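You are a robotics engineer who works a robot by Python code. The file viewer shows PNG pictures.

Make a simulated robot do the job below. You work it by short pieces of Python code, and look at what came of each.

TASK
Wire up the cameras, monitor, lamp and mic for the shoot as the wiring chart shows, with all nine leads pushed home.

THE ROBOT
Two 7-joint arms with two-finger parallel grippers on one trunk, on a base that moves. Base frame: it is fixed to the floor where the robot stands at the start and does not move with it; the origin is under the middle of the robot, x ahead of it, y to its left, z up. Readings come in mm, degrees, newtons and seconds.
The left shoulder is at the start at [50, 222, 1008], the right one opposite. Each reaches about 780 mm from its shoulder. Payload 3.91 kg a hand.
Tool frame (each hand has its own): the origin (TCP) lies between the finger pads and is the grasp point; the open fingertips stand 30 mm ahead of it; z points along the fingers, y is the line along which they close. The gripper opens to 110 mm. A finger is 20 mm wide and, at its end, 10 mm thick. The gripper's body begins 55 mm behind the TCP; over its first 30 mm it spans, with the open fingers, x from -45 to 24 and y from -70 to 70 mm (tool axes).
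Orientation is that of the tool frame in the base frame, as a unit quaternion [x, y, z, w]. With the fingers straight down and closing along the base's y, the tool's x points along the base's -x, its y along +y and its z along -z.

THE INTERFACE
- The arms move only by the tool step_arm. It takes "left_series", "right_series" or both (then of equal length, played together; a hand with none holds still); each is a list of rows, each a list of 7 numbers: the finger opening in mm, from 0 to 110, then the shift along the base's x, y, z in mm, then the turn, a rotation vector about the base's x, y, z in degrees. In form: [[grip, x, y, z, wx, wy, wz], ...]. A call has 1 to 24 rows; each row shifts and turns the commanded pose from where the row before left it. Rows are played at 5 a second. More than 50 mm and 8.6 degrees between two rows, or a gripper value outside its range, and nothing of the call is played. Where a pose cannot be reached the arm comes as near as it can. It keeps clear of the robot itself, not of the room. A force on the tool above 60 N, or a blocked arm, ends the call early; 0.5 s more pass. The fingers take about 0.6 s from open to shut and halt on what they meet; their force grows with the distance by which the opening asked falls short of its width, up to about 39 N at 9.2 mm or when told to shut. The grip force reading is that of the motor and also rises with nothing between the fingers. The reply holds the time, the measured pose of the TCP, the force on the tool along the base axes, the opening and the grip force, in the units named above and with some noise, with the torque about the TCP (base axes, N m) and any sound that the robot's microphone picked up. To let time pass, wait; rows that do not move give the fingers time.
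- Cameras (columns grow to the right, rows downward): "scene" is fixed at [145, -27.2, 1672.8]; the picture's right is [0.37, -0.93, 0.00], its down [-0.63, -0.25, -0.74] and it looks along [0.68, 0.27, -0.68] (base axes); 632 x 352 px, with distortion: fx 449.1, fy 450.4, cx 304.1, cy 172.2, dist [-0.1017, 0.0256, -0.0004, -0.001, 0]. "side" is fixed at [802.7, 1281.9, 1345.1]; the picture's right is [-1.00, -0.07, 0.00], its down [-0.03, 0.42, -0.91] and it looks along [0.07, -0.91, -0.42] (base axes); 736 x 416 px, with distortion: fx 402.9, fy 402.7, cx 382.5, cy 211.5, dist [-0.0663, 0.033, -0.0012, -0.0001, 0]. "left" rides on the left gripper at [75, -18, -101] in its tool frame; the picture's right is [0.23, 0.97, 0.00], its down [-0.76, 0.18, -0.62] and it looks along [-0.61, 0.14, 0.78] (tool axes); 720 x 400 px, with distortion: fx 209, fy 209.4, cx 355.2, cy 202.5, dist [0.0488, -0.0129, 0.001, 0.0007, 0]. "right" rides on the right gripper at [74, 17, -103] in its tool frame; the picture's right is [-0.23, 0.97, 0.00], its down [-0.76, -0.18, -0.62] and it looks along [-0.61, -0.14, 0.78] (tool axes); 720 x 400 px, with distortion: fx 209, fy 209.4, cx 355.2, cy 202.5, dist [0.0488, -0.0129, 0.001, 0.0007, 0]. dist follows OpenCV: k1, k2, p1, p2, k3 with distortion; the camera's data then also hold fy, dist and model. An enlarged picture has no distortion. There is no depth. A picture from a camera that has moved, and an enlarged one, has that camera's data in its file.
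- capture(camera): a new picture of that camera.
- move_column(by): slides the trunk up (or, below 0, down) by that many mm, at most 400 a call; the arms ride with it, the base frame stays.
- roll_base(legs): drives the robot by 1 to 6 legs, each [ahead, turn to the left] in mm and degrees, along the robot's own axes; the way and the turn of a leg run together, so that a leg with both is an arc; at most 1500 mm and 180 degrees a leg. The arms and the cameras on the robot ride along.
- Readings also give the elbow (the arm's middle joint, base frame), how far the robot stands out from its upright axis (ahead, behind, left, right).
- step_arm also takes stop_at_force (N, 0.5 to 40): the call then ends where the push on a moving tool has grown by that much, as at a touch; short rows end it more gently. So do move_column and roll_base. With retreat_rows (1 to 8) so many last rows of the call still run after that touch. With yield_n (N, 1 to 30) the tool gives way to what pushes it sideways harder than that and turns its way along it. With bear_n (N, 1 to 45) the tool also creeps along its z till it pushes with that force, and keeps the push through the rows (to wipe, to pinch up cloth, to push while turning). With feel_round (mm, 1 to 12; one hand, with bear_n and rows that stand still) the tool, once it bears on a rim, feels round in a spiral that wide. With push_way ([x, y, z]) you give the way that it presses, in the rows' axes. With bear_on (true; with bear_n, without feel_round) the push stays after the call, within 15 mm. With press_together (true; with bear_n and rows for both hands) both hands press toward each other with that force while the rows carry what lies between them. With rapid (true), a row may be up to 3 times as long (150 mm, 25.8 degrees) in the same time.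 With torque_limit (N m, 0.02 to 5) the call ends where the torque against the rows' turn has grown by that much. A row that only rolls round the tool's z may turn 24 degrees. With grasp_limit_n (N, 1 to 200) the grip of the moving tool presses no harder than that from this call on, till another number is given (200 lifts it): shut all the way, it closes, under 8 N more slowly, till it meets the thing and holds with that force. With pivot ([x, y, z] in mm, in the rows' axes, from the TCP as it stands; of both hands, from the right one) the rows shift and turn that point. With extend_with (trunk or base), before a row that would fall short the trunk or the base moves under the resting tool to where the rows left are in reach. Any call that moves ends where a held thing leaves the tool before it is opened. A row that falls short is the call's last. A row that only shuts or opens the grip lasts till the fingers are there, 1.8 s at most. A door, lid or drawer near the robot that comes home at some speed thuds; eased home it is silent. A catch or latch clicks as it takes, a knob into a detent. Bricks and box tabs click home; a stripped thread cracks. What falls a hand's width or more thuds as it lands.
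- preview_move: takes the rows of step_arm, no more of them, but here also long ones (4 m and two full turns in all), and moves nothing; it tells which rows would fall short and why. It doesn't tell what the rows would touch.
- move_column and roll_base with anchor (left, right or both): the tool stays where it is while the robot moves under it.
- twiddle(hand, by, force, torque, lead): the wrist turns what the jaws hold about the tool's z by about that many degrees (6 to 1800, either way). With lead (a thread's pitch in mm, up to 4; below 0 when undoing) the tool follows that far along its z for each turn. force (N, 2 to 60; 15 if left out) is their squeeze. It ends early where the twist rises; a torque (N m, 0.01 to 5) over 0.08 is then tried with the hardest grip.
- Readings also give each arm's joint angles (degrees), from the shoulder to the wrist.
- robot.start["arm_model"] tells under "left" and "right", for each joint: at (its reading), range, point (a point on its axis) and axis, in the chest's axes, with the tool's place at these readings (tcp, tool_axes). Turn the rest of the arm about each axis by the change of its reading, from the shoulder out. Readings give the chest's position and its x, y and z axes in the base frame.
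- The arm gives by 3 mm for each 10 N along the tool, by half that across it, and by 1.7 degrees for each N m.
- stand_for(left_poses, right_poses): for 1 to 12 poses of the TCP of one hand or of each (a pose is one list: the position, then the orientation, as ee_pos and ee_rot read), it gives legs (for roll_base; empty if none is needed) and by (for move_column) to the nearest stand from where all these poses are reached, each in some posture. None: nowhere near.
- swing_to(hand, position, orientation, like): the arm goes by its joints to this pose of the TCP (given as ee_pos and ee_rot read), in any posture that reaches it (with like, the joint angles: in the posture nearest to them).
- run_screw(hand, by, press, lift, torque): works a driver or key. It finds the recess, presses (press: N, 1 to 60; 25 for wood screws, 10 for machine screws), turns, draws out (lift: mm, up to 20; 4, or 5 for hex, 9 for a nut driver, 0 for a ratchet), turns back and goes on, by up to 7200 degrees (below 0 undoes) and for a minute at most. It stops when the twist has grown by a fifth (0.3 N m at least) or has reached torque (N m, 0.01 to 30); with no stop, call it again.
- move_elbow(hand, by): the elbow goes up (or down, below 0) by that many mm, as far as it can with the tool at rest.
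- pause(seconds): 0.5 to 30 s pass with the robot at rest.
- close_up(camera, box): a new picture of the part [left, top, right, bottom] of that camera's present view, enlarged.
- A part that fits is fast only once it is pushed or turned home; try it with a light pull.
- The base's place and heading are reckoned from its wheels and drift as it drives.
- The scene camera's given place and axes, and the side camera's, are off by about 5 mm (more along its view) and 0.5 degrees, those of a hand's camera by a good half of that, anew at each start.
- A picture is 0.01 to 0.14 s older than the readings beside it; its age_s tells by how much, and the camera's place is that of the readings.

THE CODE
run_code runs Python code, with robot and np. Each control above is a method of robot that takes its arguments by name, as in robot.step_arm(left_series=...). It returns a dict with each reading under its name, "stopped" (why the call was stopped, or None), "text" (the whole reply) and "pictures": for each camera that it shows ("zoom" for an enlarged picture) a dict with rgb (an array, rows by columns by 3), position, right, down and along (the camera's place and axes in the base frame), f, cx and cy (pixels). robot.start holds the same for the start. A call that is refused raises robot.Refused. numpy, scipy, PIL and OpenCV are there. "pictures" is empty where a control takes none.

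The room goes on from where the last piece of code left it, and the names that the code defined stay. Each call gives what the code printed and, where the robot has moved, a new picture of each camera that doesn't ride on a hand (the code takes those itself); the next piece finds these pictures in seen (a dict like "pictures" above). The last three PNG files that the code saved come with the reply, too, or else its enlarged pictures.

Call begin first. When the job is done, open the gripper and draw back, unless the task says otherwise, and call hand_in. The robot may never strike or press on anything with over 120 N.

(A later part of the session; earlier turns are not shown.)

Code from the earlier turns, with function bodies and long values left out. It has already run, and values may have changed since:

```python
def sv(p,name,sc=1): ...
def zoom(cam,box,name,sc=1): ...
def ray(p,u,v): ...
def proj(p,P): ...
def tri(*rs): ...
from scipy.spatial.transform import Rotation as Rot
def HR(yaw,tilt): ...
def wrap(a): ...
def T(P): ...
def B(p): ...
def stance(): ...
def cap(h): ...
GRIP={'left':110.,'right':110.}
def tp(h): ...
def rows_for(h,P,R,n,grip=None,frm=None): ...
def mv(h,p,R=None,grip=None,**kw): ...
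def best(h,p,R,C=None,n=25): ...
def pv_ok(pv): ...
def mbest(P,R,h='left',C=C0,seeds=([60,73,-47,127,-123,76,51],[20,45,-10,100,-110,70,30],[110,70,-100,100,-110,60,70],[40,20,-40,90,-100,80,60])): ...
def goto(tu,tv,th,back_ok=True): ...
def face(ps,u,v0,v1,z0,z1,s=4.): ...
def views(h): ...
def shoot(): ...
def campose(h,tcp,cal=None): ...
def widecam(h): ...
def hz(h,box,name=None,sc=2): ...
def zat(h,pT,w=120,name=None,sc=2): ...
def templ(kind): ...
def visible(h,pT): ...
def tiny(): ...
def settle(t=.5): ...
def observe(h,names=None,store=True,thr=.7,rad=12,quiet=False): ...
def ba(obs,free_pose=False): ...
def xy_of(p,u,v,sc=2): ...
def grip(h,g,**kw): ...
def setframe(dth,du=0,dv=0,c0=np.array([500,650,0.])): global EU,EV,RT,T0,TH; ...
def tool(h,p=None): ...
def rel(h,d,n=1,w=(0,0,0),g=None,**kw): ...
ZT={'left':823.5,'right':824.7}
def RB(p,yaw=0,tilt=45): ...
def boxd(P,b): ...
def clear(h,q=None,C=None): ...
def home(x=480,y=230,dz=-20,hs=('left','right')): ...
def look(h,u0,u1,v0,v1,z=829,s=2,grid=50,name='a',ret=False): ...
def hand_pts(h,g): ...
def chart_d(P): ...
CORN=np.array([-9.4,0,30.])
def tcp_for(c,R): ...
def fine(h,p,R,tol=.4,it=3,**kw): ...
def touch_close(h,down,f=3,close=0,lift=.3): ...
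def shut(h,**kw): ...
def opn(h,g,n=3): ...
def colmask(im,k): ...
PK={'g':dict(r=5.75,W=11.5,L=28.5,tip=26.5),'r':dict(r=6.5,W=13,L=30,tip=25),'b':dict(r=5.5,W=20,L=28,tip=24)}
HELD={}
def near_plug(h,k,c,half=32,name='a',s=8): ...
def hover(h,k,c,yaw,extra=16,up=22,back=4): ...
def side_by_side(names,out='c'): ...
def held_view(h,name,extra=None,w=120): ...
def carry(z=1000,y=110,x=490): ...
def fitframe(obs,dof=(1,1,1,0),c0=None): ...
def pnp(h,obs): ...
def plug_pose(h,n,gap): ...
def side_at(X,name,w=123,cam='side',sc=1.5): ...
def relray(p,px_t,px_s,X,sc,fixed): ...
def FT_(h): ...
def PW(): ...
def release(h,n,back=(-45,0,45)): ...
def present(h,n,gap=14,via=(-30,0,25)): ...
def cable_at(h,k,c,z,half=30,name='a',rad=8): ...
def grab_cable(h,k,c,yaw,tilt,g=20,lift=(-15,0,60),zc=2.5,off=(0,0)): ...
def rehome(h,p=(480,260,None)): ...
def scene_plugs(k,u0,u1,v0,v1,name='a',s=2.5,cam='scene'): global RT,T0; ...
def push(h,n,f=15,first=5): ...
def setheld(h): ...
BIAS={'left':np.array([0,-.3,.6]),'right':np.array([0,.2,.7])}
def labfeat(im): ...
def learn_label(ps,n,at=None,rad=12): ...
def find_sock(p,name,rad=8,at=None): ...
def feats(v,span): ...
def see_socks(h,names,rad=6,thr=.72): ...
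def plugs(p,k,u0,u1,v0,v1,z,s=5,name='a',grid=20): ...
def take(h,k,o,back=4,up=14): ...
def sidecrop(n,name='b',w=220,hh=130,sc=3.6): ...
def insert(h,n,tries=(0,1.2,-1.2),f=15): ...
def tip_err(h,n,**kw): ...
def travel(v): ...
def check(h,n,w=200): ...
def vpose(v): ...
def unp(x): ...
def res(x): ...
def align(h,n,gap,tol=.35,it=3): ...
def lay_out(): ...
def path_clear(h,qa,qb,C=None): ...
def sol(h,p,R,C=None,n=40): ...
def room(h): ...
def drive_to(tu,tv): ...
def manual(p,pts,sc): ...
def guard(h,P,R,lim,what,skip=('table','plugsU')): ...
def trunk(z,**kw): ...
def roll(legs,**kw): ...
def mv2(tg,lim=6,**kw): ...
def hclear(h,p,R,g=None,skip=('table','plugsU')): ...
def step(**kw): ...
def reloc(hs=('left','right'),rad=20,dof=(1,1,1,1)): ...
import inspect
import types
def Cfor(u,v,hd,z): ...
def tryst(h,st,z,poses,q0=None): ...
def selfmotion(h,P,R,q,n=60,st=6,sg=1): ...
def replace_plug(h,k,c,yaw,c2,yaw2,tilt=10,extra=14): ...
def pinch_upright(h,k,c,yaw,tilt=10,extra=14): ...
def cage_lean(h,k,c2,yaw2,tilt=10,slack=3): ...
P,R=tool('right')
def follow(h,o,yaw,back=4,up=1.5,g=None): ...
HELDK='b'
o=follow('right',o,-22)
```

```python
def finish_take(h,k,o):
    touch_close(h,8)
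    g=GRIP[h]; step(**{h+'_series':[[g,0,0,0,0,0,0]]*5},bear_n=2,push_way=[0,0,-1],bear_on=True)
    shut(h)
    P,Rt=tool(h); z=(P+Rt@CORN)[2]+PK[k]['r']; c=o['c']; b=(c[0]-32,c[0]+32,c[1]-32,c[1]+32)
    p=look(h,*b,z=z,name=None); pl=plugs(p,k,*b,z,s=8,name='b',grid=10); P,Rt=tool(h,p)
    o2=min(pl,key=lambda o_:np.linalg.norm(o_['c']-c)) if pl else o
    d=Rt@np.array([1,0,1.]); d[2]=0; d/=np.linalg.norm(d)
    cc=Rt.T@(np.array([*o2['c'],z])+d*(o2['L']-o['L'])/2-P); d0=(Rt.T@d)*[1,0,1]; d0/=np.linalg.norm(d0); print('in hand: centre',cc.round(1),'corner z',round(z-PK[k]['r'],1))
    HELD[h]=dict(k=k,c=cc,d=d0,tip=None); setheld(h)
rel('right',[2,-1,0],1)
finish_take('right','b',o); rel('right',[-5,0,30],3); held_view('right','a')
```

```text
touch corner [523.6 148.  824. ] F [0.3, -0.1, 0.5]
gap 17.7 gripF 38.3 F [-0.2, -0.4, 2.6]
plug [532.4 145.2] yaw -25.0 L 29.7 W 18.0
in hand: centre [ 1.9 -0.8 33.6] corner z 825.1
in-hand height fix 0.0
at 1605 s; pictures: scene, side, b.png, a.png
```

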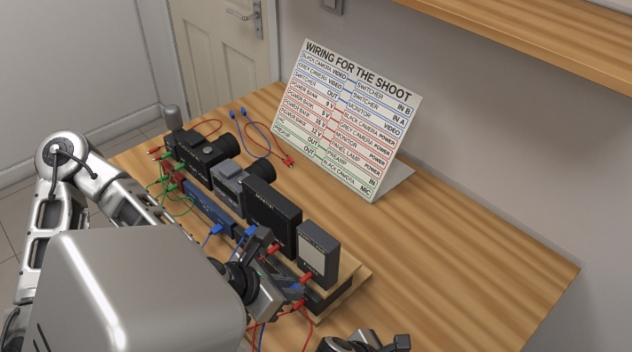

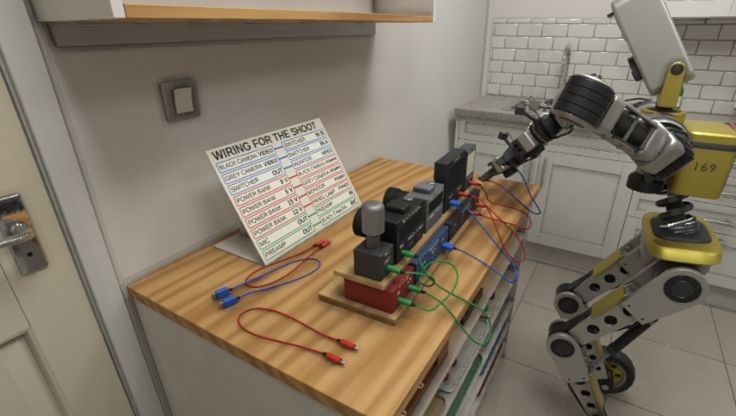

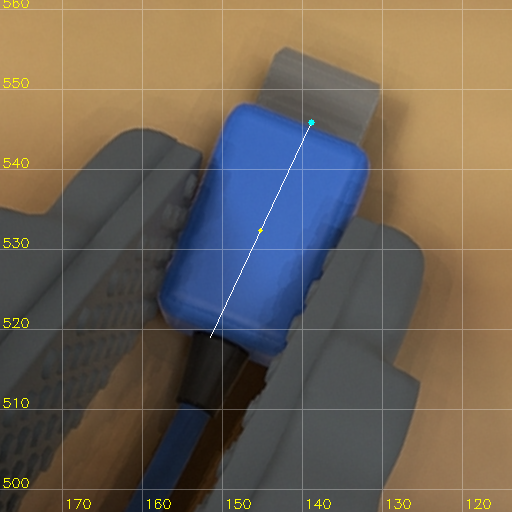

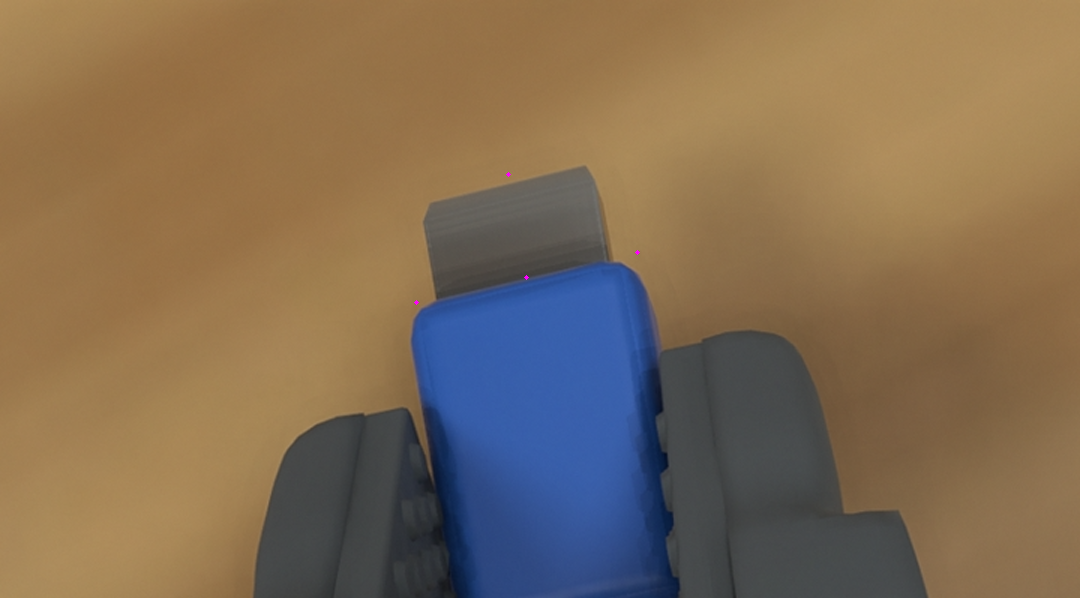

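```python
rel('right',[5,0,-22],3); touch_close('right',14); rel('right',[0,0,.8],1); opn('right',21.5); settle()
dd=np.array([np.cos(np.radians(-22)),np.sin(np.radians(-22)),0])
rel('right',dd*6.5,2); settle(); o,_=near_plug('right','b',np.array([532,145.]),name='c'); P,R=tool('right'); print('corner',(P+R@CORN).round(1))
o['L']=28.6
finish_take('right','b',o); rel('right',[-5,0,30],3); held_view('right','a')
```

```text
touch corner [523.6 148.  825.9] F [-0.8, -0.6, -0.8]
plug [535.1 142.8] yaw -31.1 L 28.6 W 18.5
corner [529.6 145.1 825.6]
touch corner [530.5 144.5 824.6] F [1.7, -0.3, 0.6]
gap 17.9 gripF 38.8 F [-0.3, -0.7, 3.0]
plug [537.8 144.1] yaw -25.3 L 29.9 W 17.8
in hand: centre [ 0.3 -0.9 32. ] corner z 824.6
in-hand height fix 0.0
at 1617 s; pictures: scene, side, c.png, b.png, a.png
```

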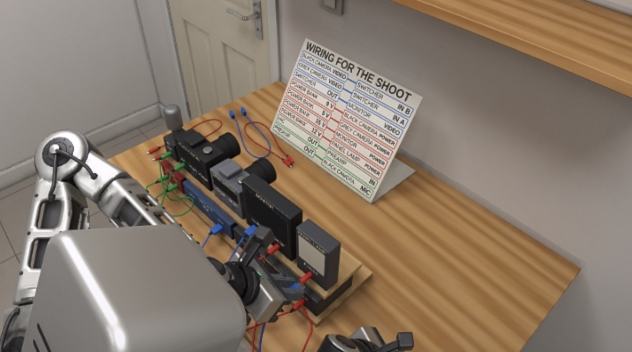

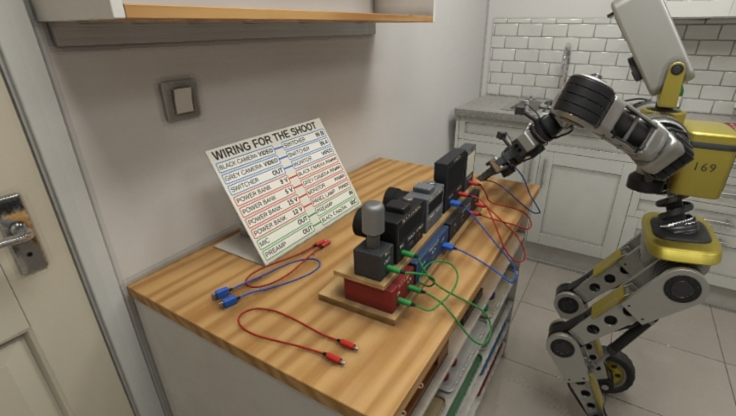

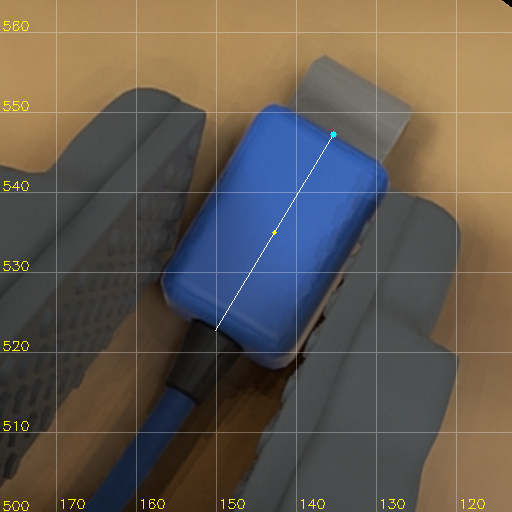

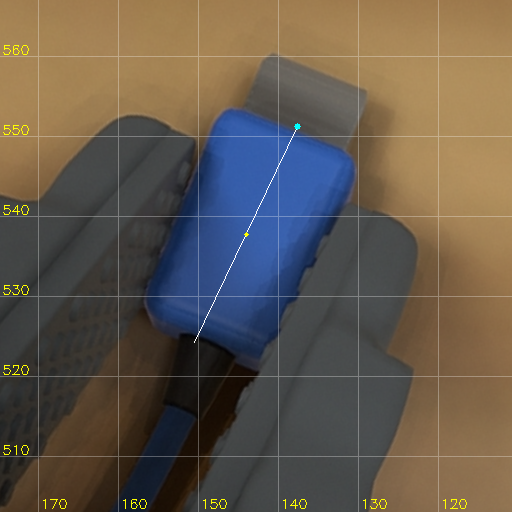

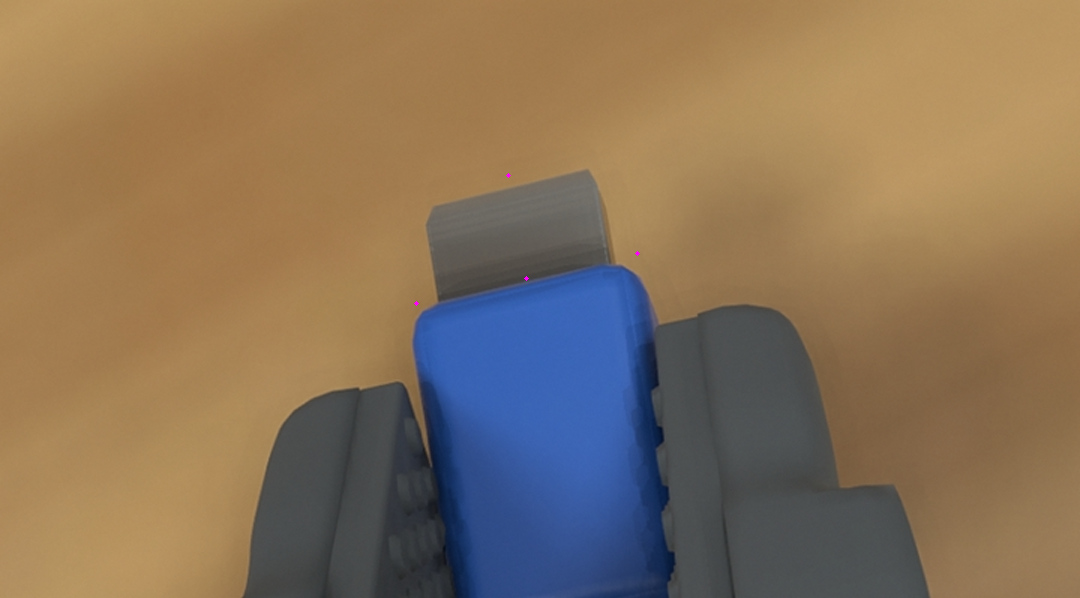

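```python
mv('right',[505,125,960],HR(0,45),sp=14)
travel(725)
zoom('side',[380,150,600,360],'a',1)
```

```text
stance [-130.2  738.2   -0.9]
reloc [ -1.24  -1.91 -15.19   3.39] n 26 good 13
(np.float64(-128.9), np.float64(739.7), np.float64(0.4))
at 1638 s; pictures: scene, side, a.png
```

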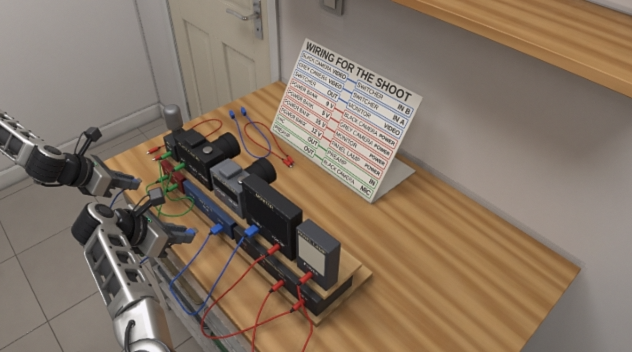

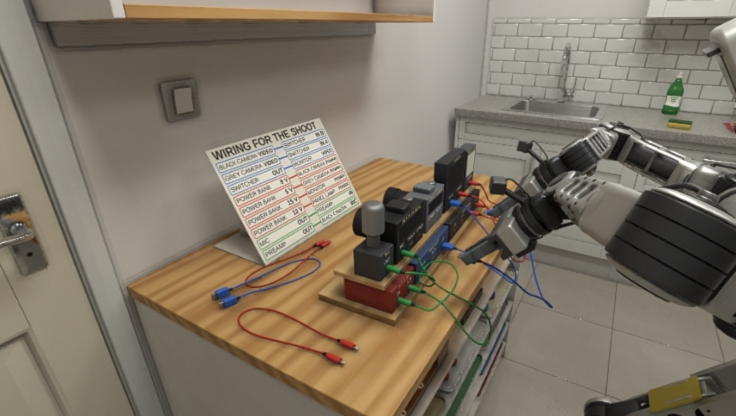

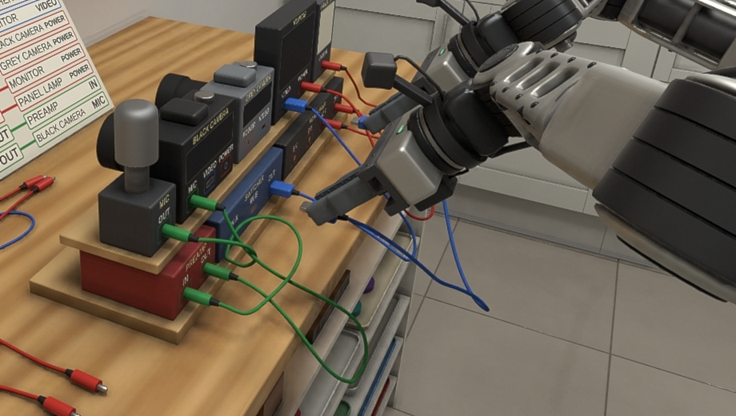

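```python
reloc(); print(stance(),tp('left')[0],tp('right')[0])
p=cap('left'); sv(p,'a.png',2)
zoom('scene',[120,150,260,290],'b',1); tiny()
```

```text
reloc [-0.01  0.06  0.03  3.39] n 26 good 14
(np.float64(-128.9), np.float64(739.6), np.float64(0.5)) [357.62041588 856.4932988  970.1       ] [361.22907018 636.06599193 972.        ]
at 1638 s; pictures: a.png, b.png, t.png
```

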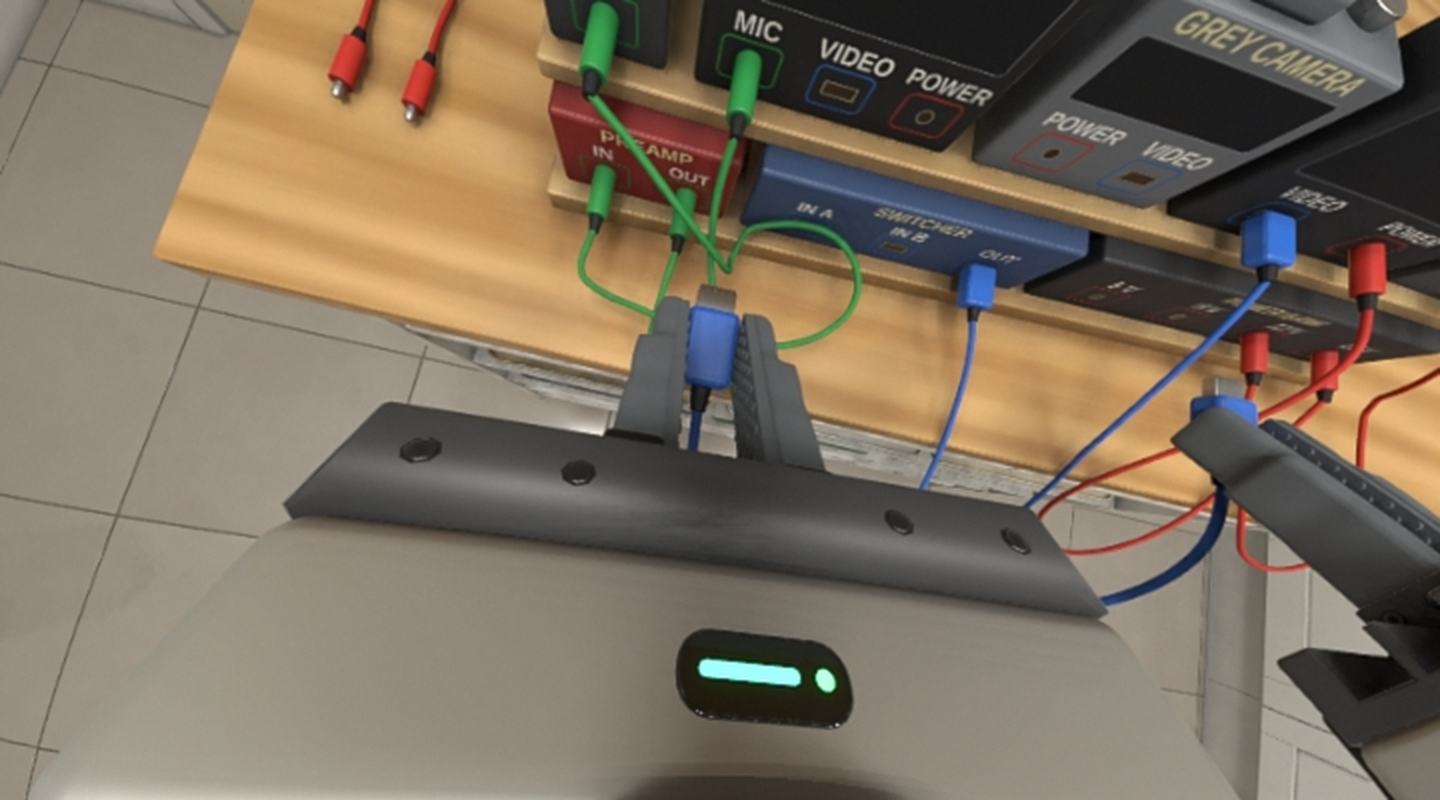

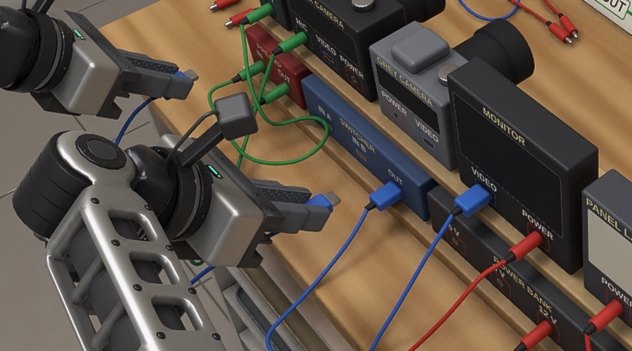

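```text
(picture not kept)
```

```python
pa=zoom('side',[390,240,510,350],'a',1)
pb=zat('left',[430,820,860],w=200,name='b',sc=1)
pc=zat('right',[430,800,860],w=200,name='c',sc=1)
```

```text
at 1638 s; pictures: a.png, b.png, c.png
```

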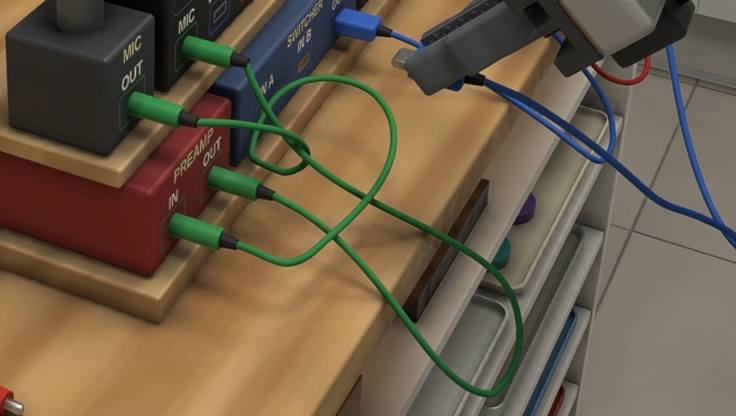

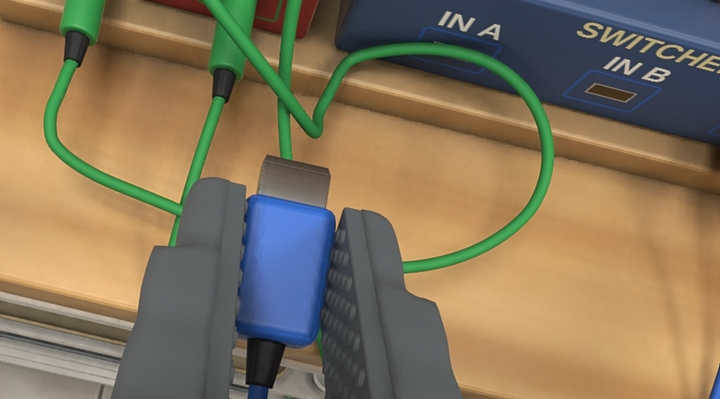

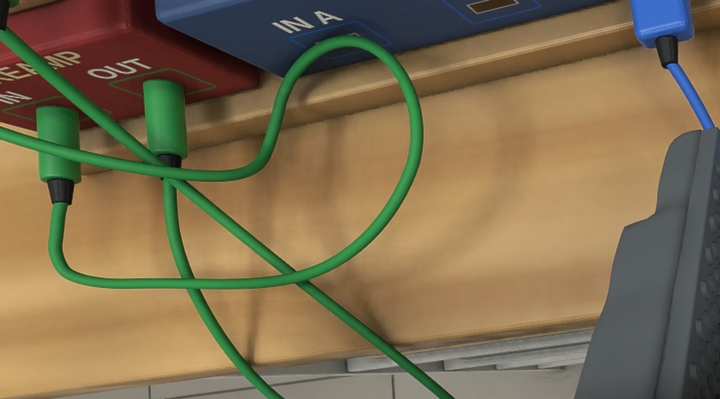

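```python
from scipy.interpolate import splprep, splev
def curve(pts,n=200):
    t,_=splprep(np.array(pts,float).T,s=0,k=min(3,len(pts)-1)); return np.array(splev(np.linspace(0,1,n),t)).T
L=curve([(215,5),(265,70),(315,130),(330,90),(355,58),(420,48),(480,60),(530,100),(548,150),(530,205),(480,248),(410,267)],24)
Rr=curve([(0,135),(100,160),(200,174),(250,168),(272,140),(290,80),(320,50),(355,40),(395,65),(417,120),(405,185),(365,240),(300,277),(200,285),(90,280)])
S=curve([(197,122),(260,127),(300,142),(307,160),(285,172),(255,158),(258,125),(285,92),(325,78),(370,92),(393,130),(385,175),(350,218),(300,258),(240,245)])
rr=[ray(pc,*q) for q in Rr]
for q in L:
    r0=ray(pb,*q); best_=[]
    for r1 in rr:
        X,e=tri(r0,r1); s=np.linalg.norm(S-proj(pa,X),axis=1).min(); best_.append((e[0]*3+s/6,T(X).round(),e[0],round(s)))
    print(q.round(),min(best_,key=lambda a:a[0])[1:])
```

```text
[215.   5.] (array([456., 879., 904.]), np.float64(0.0), 50)
[229.  10.] (array([455., 875., 906.]), np.float64(0.2), 48)
[248.  40.] (array([452., 868., 900.]), np.float64(0.1), 38)
[270.  80.] (array([449., 860., 886.]), np.float64(0.0), 19)
[292. 115.] (array([459., 848., 848.]), np.float64(0.1), 1)
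[310. 132.] (array([448., 843., 864.]), np.float64(1.0), 5)
[321. 117.] (array([456., 839., 856.]), np.float64(0.2), 0)
[332.  85.] (array([472., 836., 850.]), np.float64(0.2), 18)
[351.  61.] (array([481., 831., 851.]), np.float64(0.1), 29)
[377.  50.] (array([511., 816., 813.]), np.float64(0.1), 1)
[408.  47.] (array([504., 807., 830.]), np.float64(0.3), 29)
[438.  50.] (array([497., 799., 846.]), np.float64(0.0), 43)
[467.  55.] (array([491., 792., 856.]), np.float64(0.2), 45)
[494.  67.] (array([484., 784., 864.]), np.float64(0.1), 48)
[518.  86.] (array([477., 776., 869.]), np.float64(0.3), 48)
[536. 110.] (array([469., 770., 870.]), np.float64(0.3), 46)
[547. 138.] (array([459., 766., 872.]), np.float64(0.2), 44)
[546. 168.] (array([449., 764., 872.]), np.float64(0.3), 40)
[536. 196.] (array([439., 766., 871.]), np.float64(0.1), 35)
[518. 220.] (array([430., 771., 870.]), np.float64(0.1), 29)
[495. 239.] (array([423., 777., 869.]), np.float64(0.2), 22)
[468. 254.] (array([417., 785., 868.]), np.float64(0.1), 15)
[439. 263.] (array([412., 794., 868.]), np.float64(0.0), 7)
[410. 267.] (array([408., 803., 866.]), np.float64(0.0), 2)
at 1638 s; pictures: none, as the robot has not moved
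```

```python
mv2({'right':([355,530,975],HR(0,45)),'left':([365,735,975],HR(0,45))},sp=14)
BIAS['left'][2]=0
p,R=plug_pose('left','inB',18); p=p+[0,-8,0]
mv('left',p+[-30,0,30],R,sp=14); mv('left',p,R,sp=10); settle()
e,P,Rm=tip_err('left','inB'); w=Rot.from_matrix(R@Rm.T).as_rotvec(degrees=True)
d=-e-[7,8,0]; d=d-np.cross(np.radians(w),Rm@HELD['left']['tip']); rel('left',d,4,w); settle()
zat('left',[460,770,860],w=240,name='a',sc=1); zoom('side',[390,220,510,330],'b',1); side_by_side('ab')
```

```text
tip-socket [-16.37  -9.28   3.03] ypr [ 0.3  0.4 -0.1] corr [-1.7  1.6  0.4] res 0.18 sdz 0.22 n 7
at 1645 s; pictures: scene, side, c.png
```

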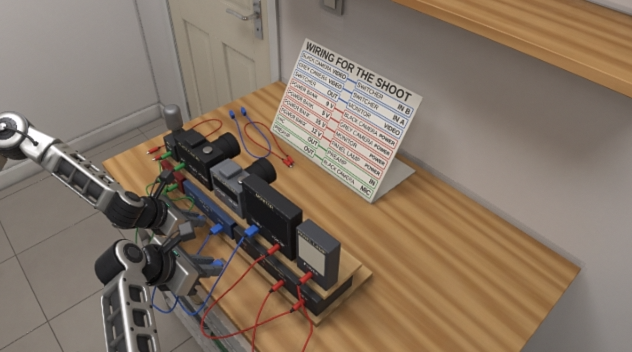

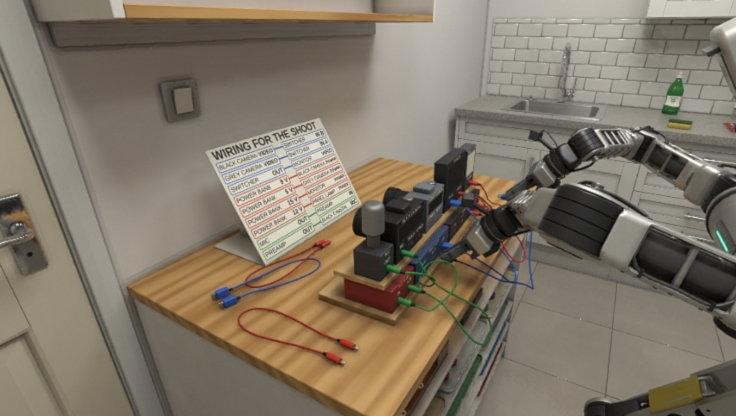

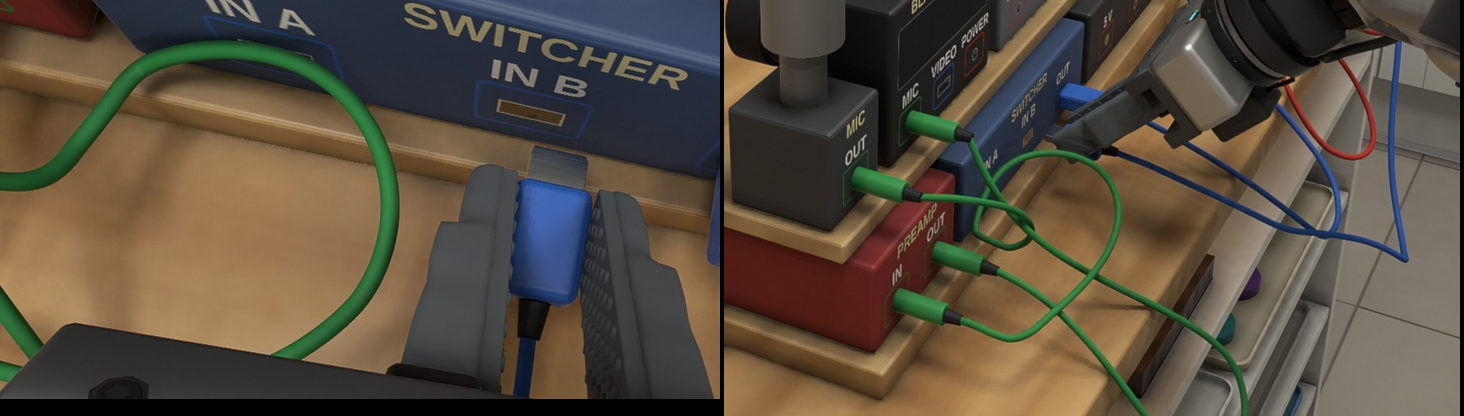

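```python
rel('left',[0,67,0],14,stop_at_force=3); settle(1); print(FT_('left'))
zat('left',[460,815,860],w=240,name='a',sc=1); zoom('side',[390,220,510,330],'b',1); side_by_side('ab')
```

```text
[ 0.9 -0.8  0.1]
at 1650 s; pictures: scene, side, c.png
```

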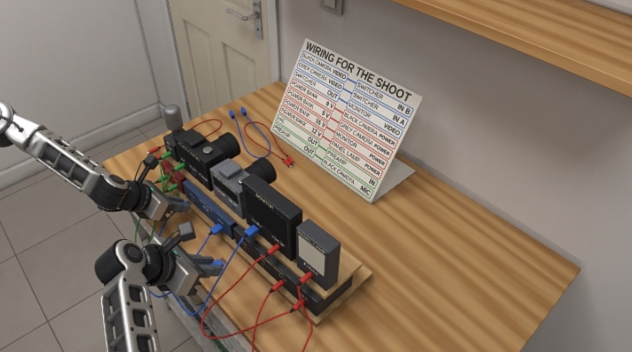

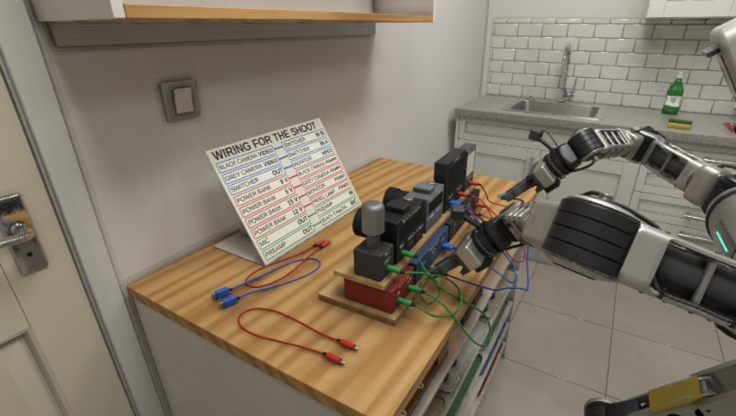

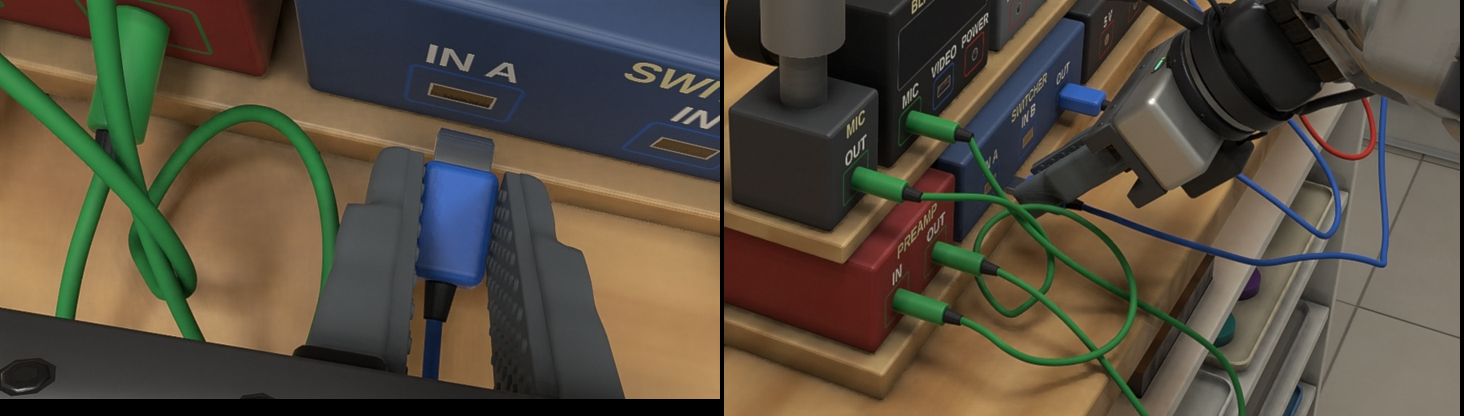

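```python
print(align('left','inA',3,tol=.5,it=2)); check('left','inA')
```

```text
tip-socket [-7.83 -2.   -0.04] ypr [ 0.2 -0.1 -0.2] corr [-2.1  0.8 -1.5] res 0.33 sdz 0.19 n 10 
tip-socket [-3.29  0.39 -0.33] ypr [ 0.3 -0.3 -0.1] corr [-2.8  0.   0.9] res 0.36 sdz 0.19 n 8 
tip-socket [-2.48 -0.61  0.8 ] ypr [ 0.2 -0.5  0.1] corr [-2.7  0.4 -0.1] res 0.45 sdz 0.35 n 5 
[-2.47660806 -0.60809439  0.80203541]
Traceback (most recent call last):
  File "code180", line 1, in <module>
    print(align('left','inA',3,tol=.5,it=2)); check('left','inA')
                                              ~~~~~^^^^^^^^^^^^^^
  File "code99", line 6, in check
    held_view(h,'a',w=w); sidecrop(n); Image.open('a.png').resize((720,400)).save('a.png'); side_by_side('ab')
                          ~~~~~~~~^^^
  File "code92", line 3, in sidecrop
    side_at(np.array(SOCK[n][:3])-[7,6,2.5],name); im=Image.open(name+'.png'); cx,cy=im.width/2,im.height/2
    ~~~~~~~^^^^^^^^^^^^^^^^^^^^^^^^^^^^^^^^^^^^^^
  File "code50", line 10, in side_at
    c=proj(S[cam],np.array(X)@RT0.T); hh=w*416/736
           ~^^^^^
IndexError: only integers, slices (`:`), ellipsis (`...`), numpy.newaxis (`None`) and integer or boolean arrays are valid indices
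at 1652 s; pictures: scene, side, a.png
```

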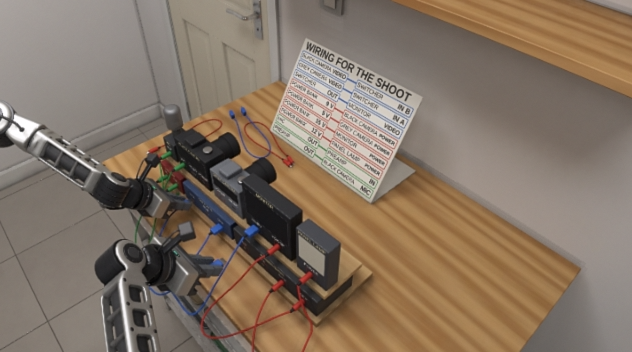

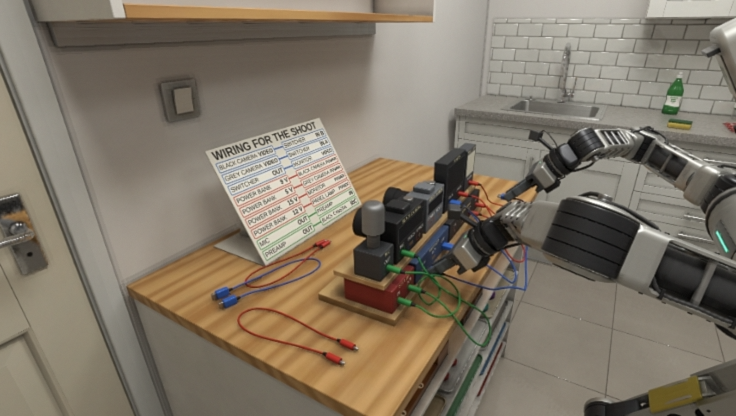

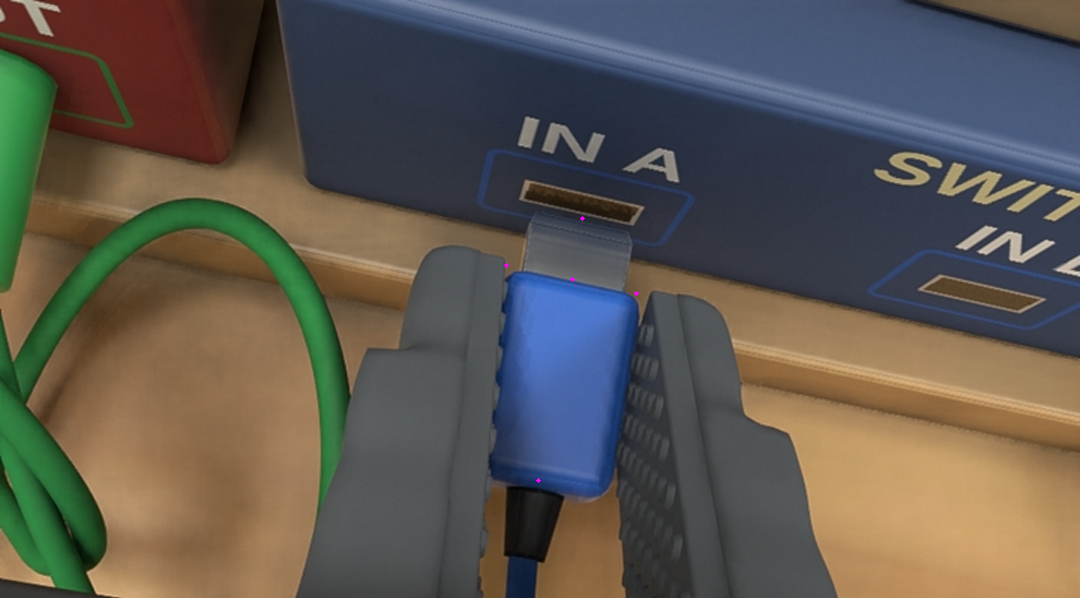

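```python
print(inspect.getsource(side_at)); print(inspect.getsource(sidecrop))
import dis
used=set()
def names(co):
    s={i.argval for i in dis.get_instructions(co) if i.opname=='LOAD_GLOBAL'}
    for c_ in co.co_consts:
        if isinstance(c_,types.CodeType): s|=names(c_)
    return s
for k,v in list(globals().items()):
    if isinstance(v,types.FunctionType) and v.__globals__ is globals(): used|=names(v.__code__)
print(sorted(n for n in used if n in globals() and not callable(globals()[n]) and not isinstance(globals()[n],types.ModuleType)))
S=robot.start['pictures']; check('left','inA')
```

```text
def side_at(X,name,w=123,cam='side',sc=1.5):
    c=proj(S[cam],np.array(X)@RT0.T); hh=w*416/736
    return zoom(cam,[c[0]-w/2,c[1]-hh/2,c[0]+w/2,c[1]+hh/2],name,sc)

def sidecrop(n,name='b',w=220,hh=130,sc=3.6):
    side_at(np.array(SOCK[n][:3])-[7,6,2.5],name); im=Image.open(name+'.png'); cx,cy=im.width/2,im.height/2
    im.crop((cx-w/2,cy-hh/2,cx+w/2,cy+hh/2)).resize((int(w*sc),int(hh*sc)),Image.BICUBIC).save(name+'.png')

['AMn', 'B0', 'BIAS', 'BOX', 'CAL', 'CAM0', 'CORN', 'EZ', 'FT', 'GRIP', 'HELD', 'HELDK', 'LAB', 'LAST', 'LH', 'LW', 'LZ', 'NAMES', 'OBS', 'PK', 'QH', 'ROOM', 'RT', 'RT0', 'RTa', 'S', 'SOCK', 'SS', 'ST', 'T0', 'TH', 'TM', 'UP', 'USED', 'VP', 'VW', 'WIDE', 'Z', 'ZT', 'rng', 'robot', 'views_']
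at 1652 s; pictures: c.png
```

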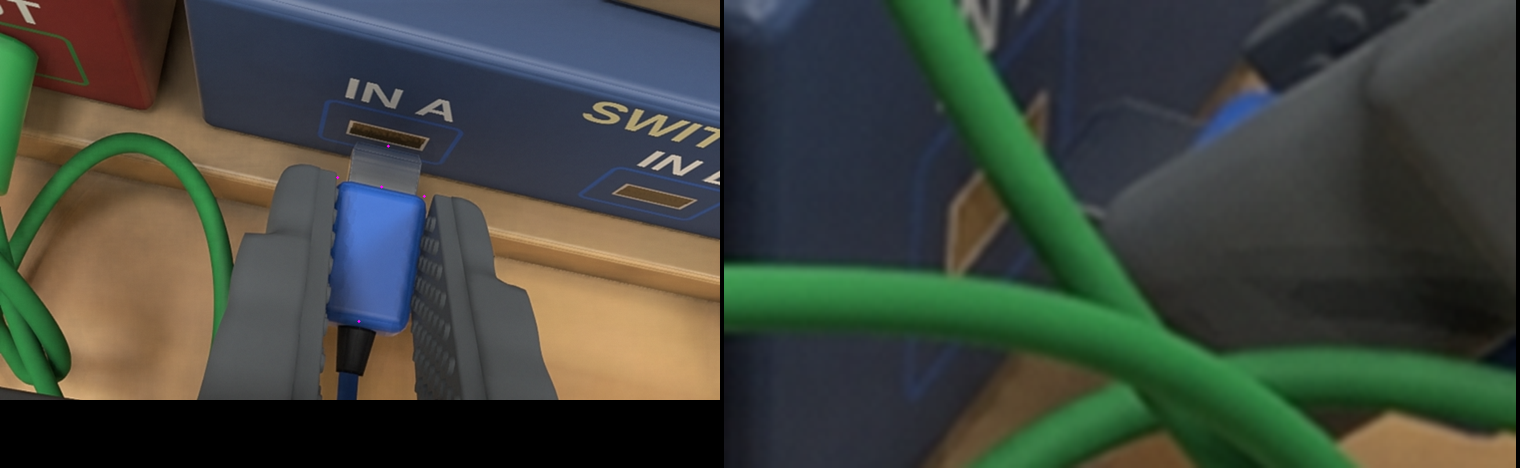

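```python
BIAS['left'][2]=-0.5
ok=insert('left','inA'); check('left','inA')
```

```text
tip-socket [-2.57 -0.56  1.28] ypr [ 0.2 -0.5  0. ] corr [-2.8  0.4 -0.1] res 0.41 sdz 0.37 n 5 
tip-socket [-3.35  0.29 -0.79] ypr [ 0.2 -0.1 -0.2] corr [-2.3  0.9  0. ] res 0.47 sdz 0.17 n 10 
tip-socket [-2.5  -0.79  0.11] ypr [ 0.2 -0.6 -0. ] corr [-2.9  0.2 -0.3] res 0.09 sdz 0.38 n 4 
tip-socket [-3.45  0.34  0.51] ypr [ 0.3 -0.3  0.1] corr [-2.6  0.1 -0.3] res 0.31 sdz 0.29 n 7 
tip-socket [ 3.99  0.09 -1.27] ypr [ 0.1 -0.9  0.3] corr [-3.4  0.2  0.7] res 0.02 sdz 0.68 n 2 
F [-0.7 -0.3 -4. ]
  > heard: snap
tip-socket [10.52 -0.35 -1.43] ypr [ 0.1 -1.5  0.3] corr [-2.7 -0.3 -0.5] res 0.09 sdz 0.6 n 3 
F [-11.6  -0.6  -3.9]
RESULT inA snap dz 0
at 1661 s; pictures: scene, side, c.png
```

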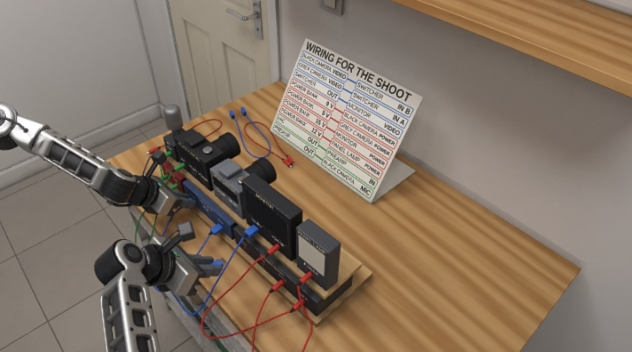

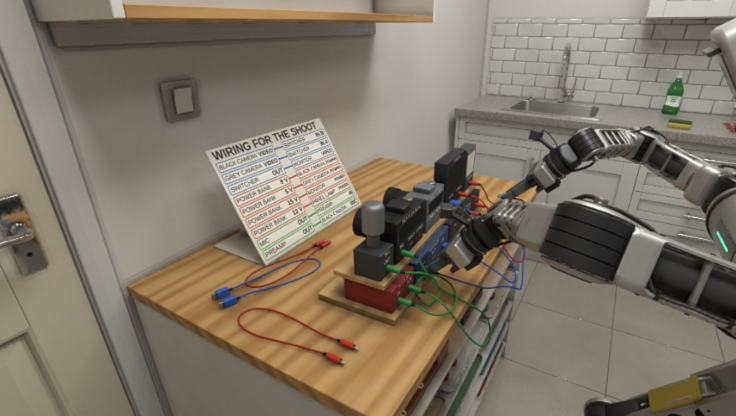

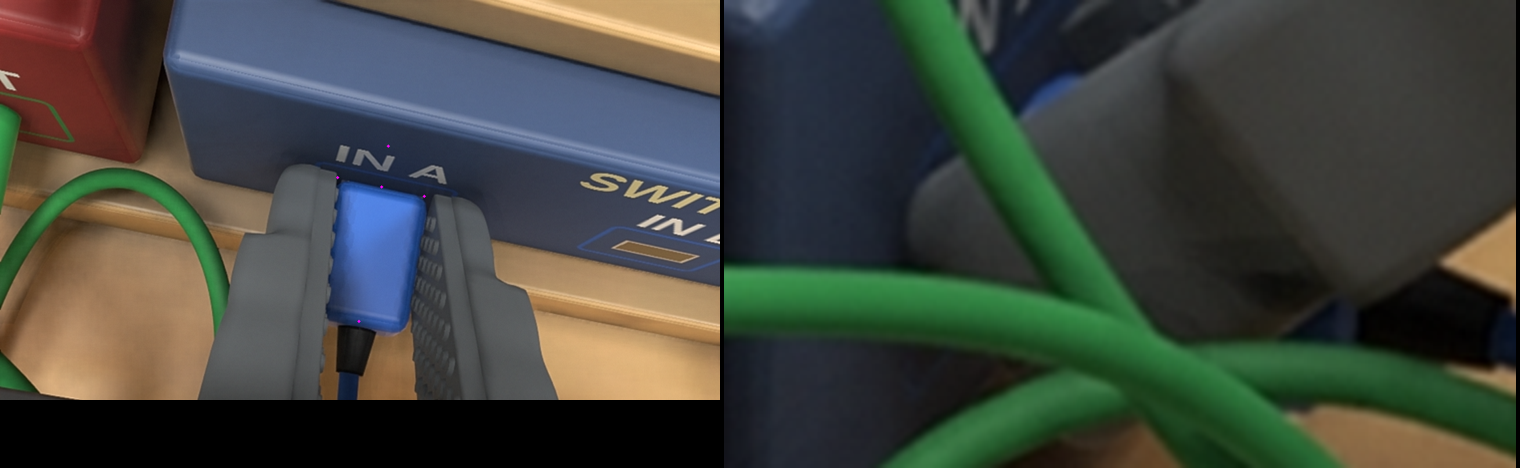

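```python
release('left','inA'); mv('left',[360,800,1000],HR(0,45),sp=14,stop_at_force=5)
zat('left',[460,815,860],w=240,name='d',sc=1)
mv('left',[330,1050,1000],HR(0,45),sp=25); mv('left',[290,1130,900],HR(0,45),sp=25)
mv('right',[375,650,1000],HR(0,45),sp=14)
BIAS['right'][2]=0.3
present('right','gc_vid',gap=18)
print(align('right','gc_vid',3,tol=.5,it=2)); check('right','gc_vid')
```

```text
F before opening [-3.8 -2.2 -5.8]
tip-socket [-17.77  -1.31   3.28] ypr [ 0.2 -0.4  0.2] corr [ 0.6 -1.7 -0.6] res 0.44 sdz 0.12 n 13 
tip-socket [-3.91  1.57 -0.18] ypr [ 0.1  0.1 -0.4] corr [-1.2 -2.3 -2.2] res 0.18 sdz 0.27 n 7 
tip-socket [-2.43  0.13 -0.32] ypr [ 0.   0.1 -0.4] corr [-1.1 -1.9 -0.9] res 0.25 sdz 0.24 n 8 
[-2.43486307  0.12723546 -0.31872408]
at 1684 s; pictures: scene, side, d.png, c.png
```

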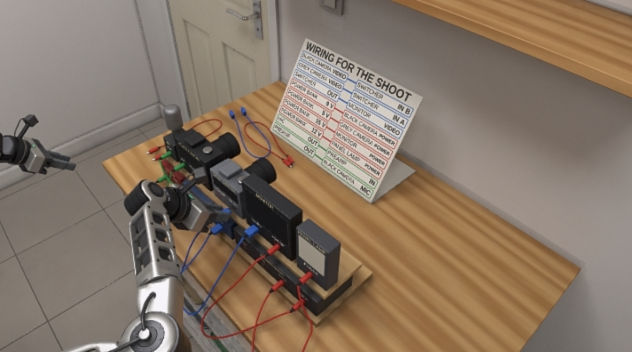

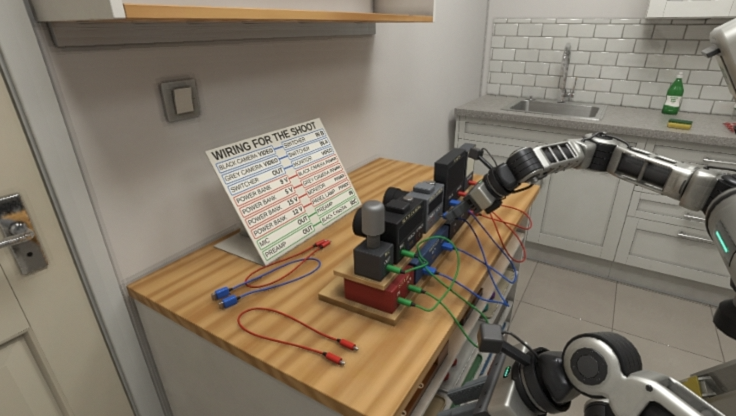

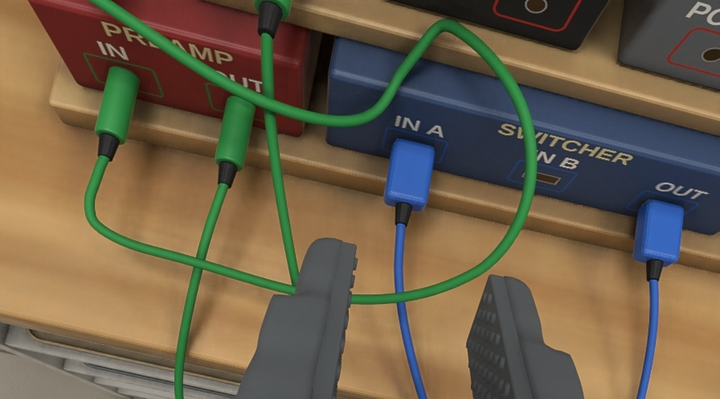

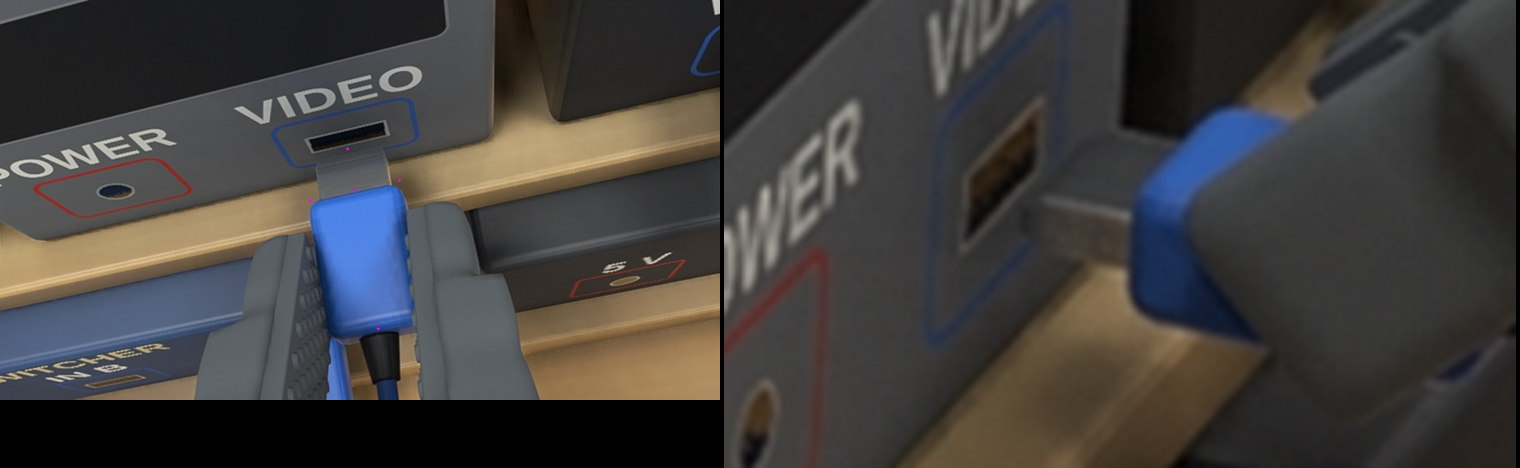

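```python
BIAS['right'][2]=-0.2
ok=insert('right','gc_vid'); check('right','gc_vid')
```

```text
tip-socket [-2.43  0.17  0.19] ypr [ 0.1  0.  -0.4] corr [-1.1 -1.9 -1. ] res 0.28 sdz 0.23 n 8 
tip-socket [4.34 0.09 0.27] ypr [ 0.1  0.1 -0. ] corr [-0.  -1.7 -1. ] res 0.25 sdz 0.25 n 6 
F [-0.5  0.3 -0.2]
  > heard: snap
tip-socket [9.54 0.12 0.18] ypr [ 0.  -0.4 -0.1] corr [-1.4 -1.4 -0.9] res 0.29 sdz 0.22 n 6 
F [-8.5 -0.1 -0.4]
RESULT gc_vid snap dz 0
at 1690 s; pictures: scene, side, c.png
```

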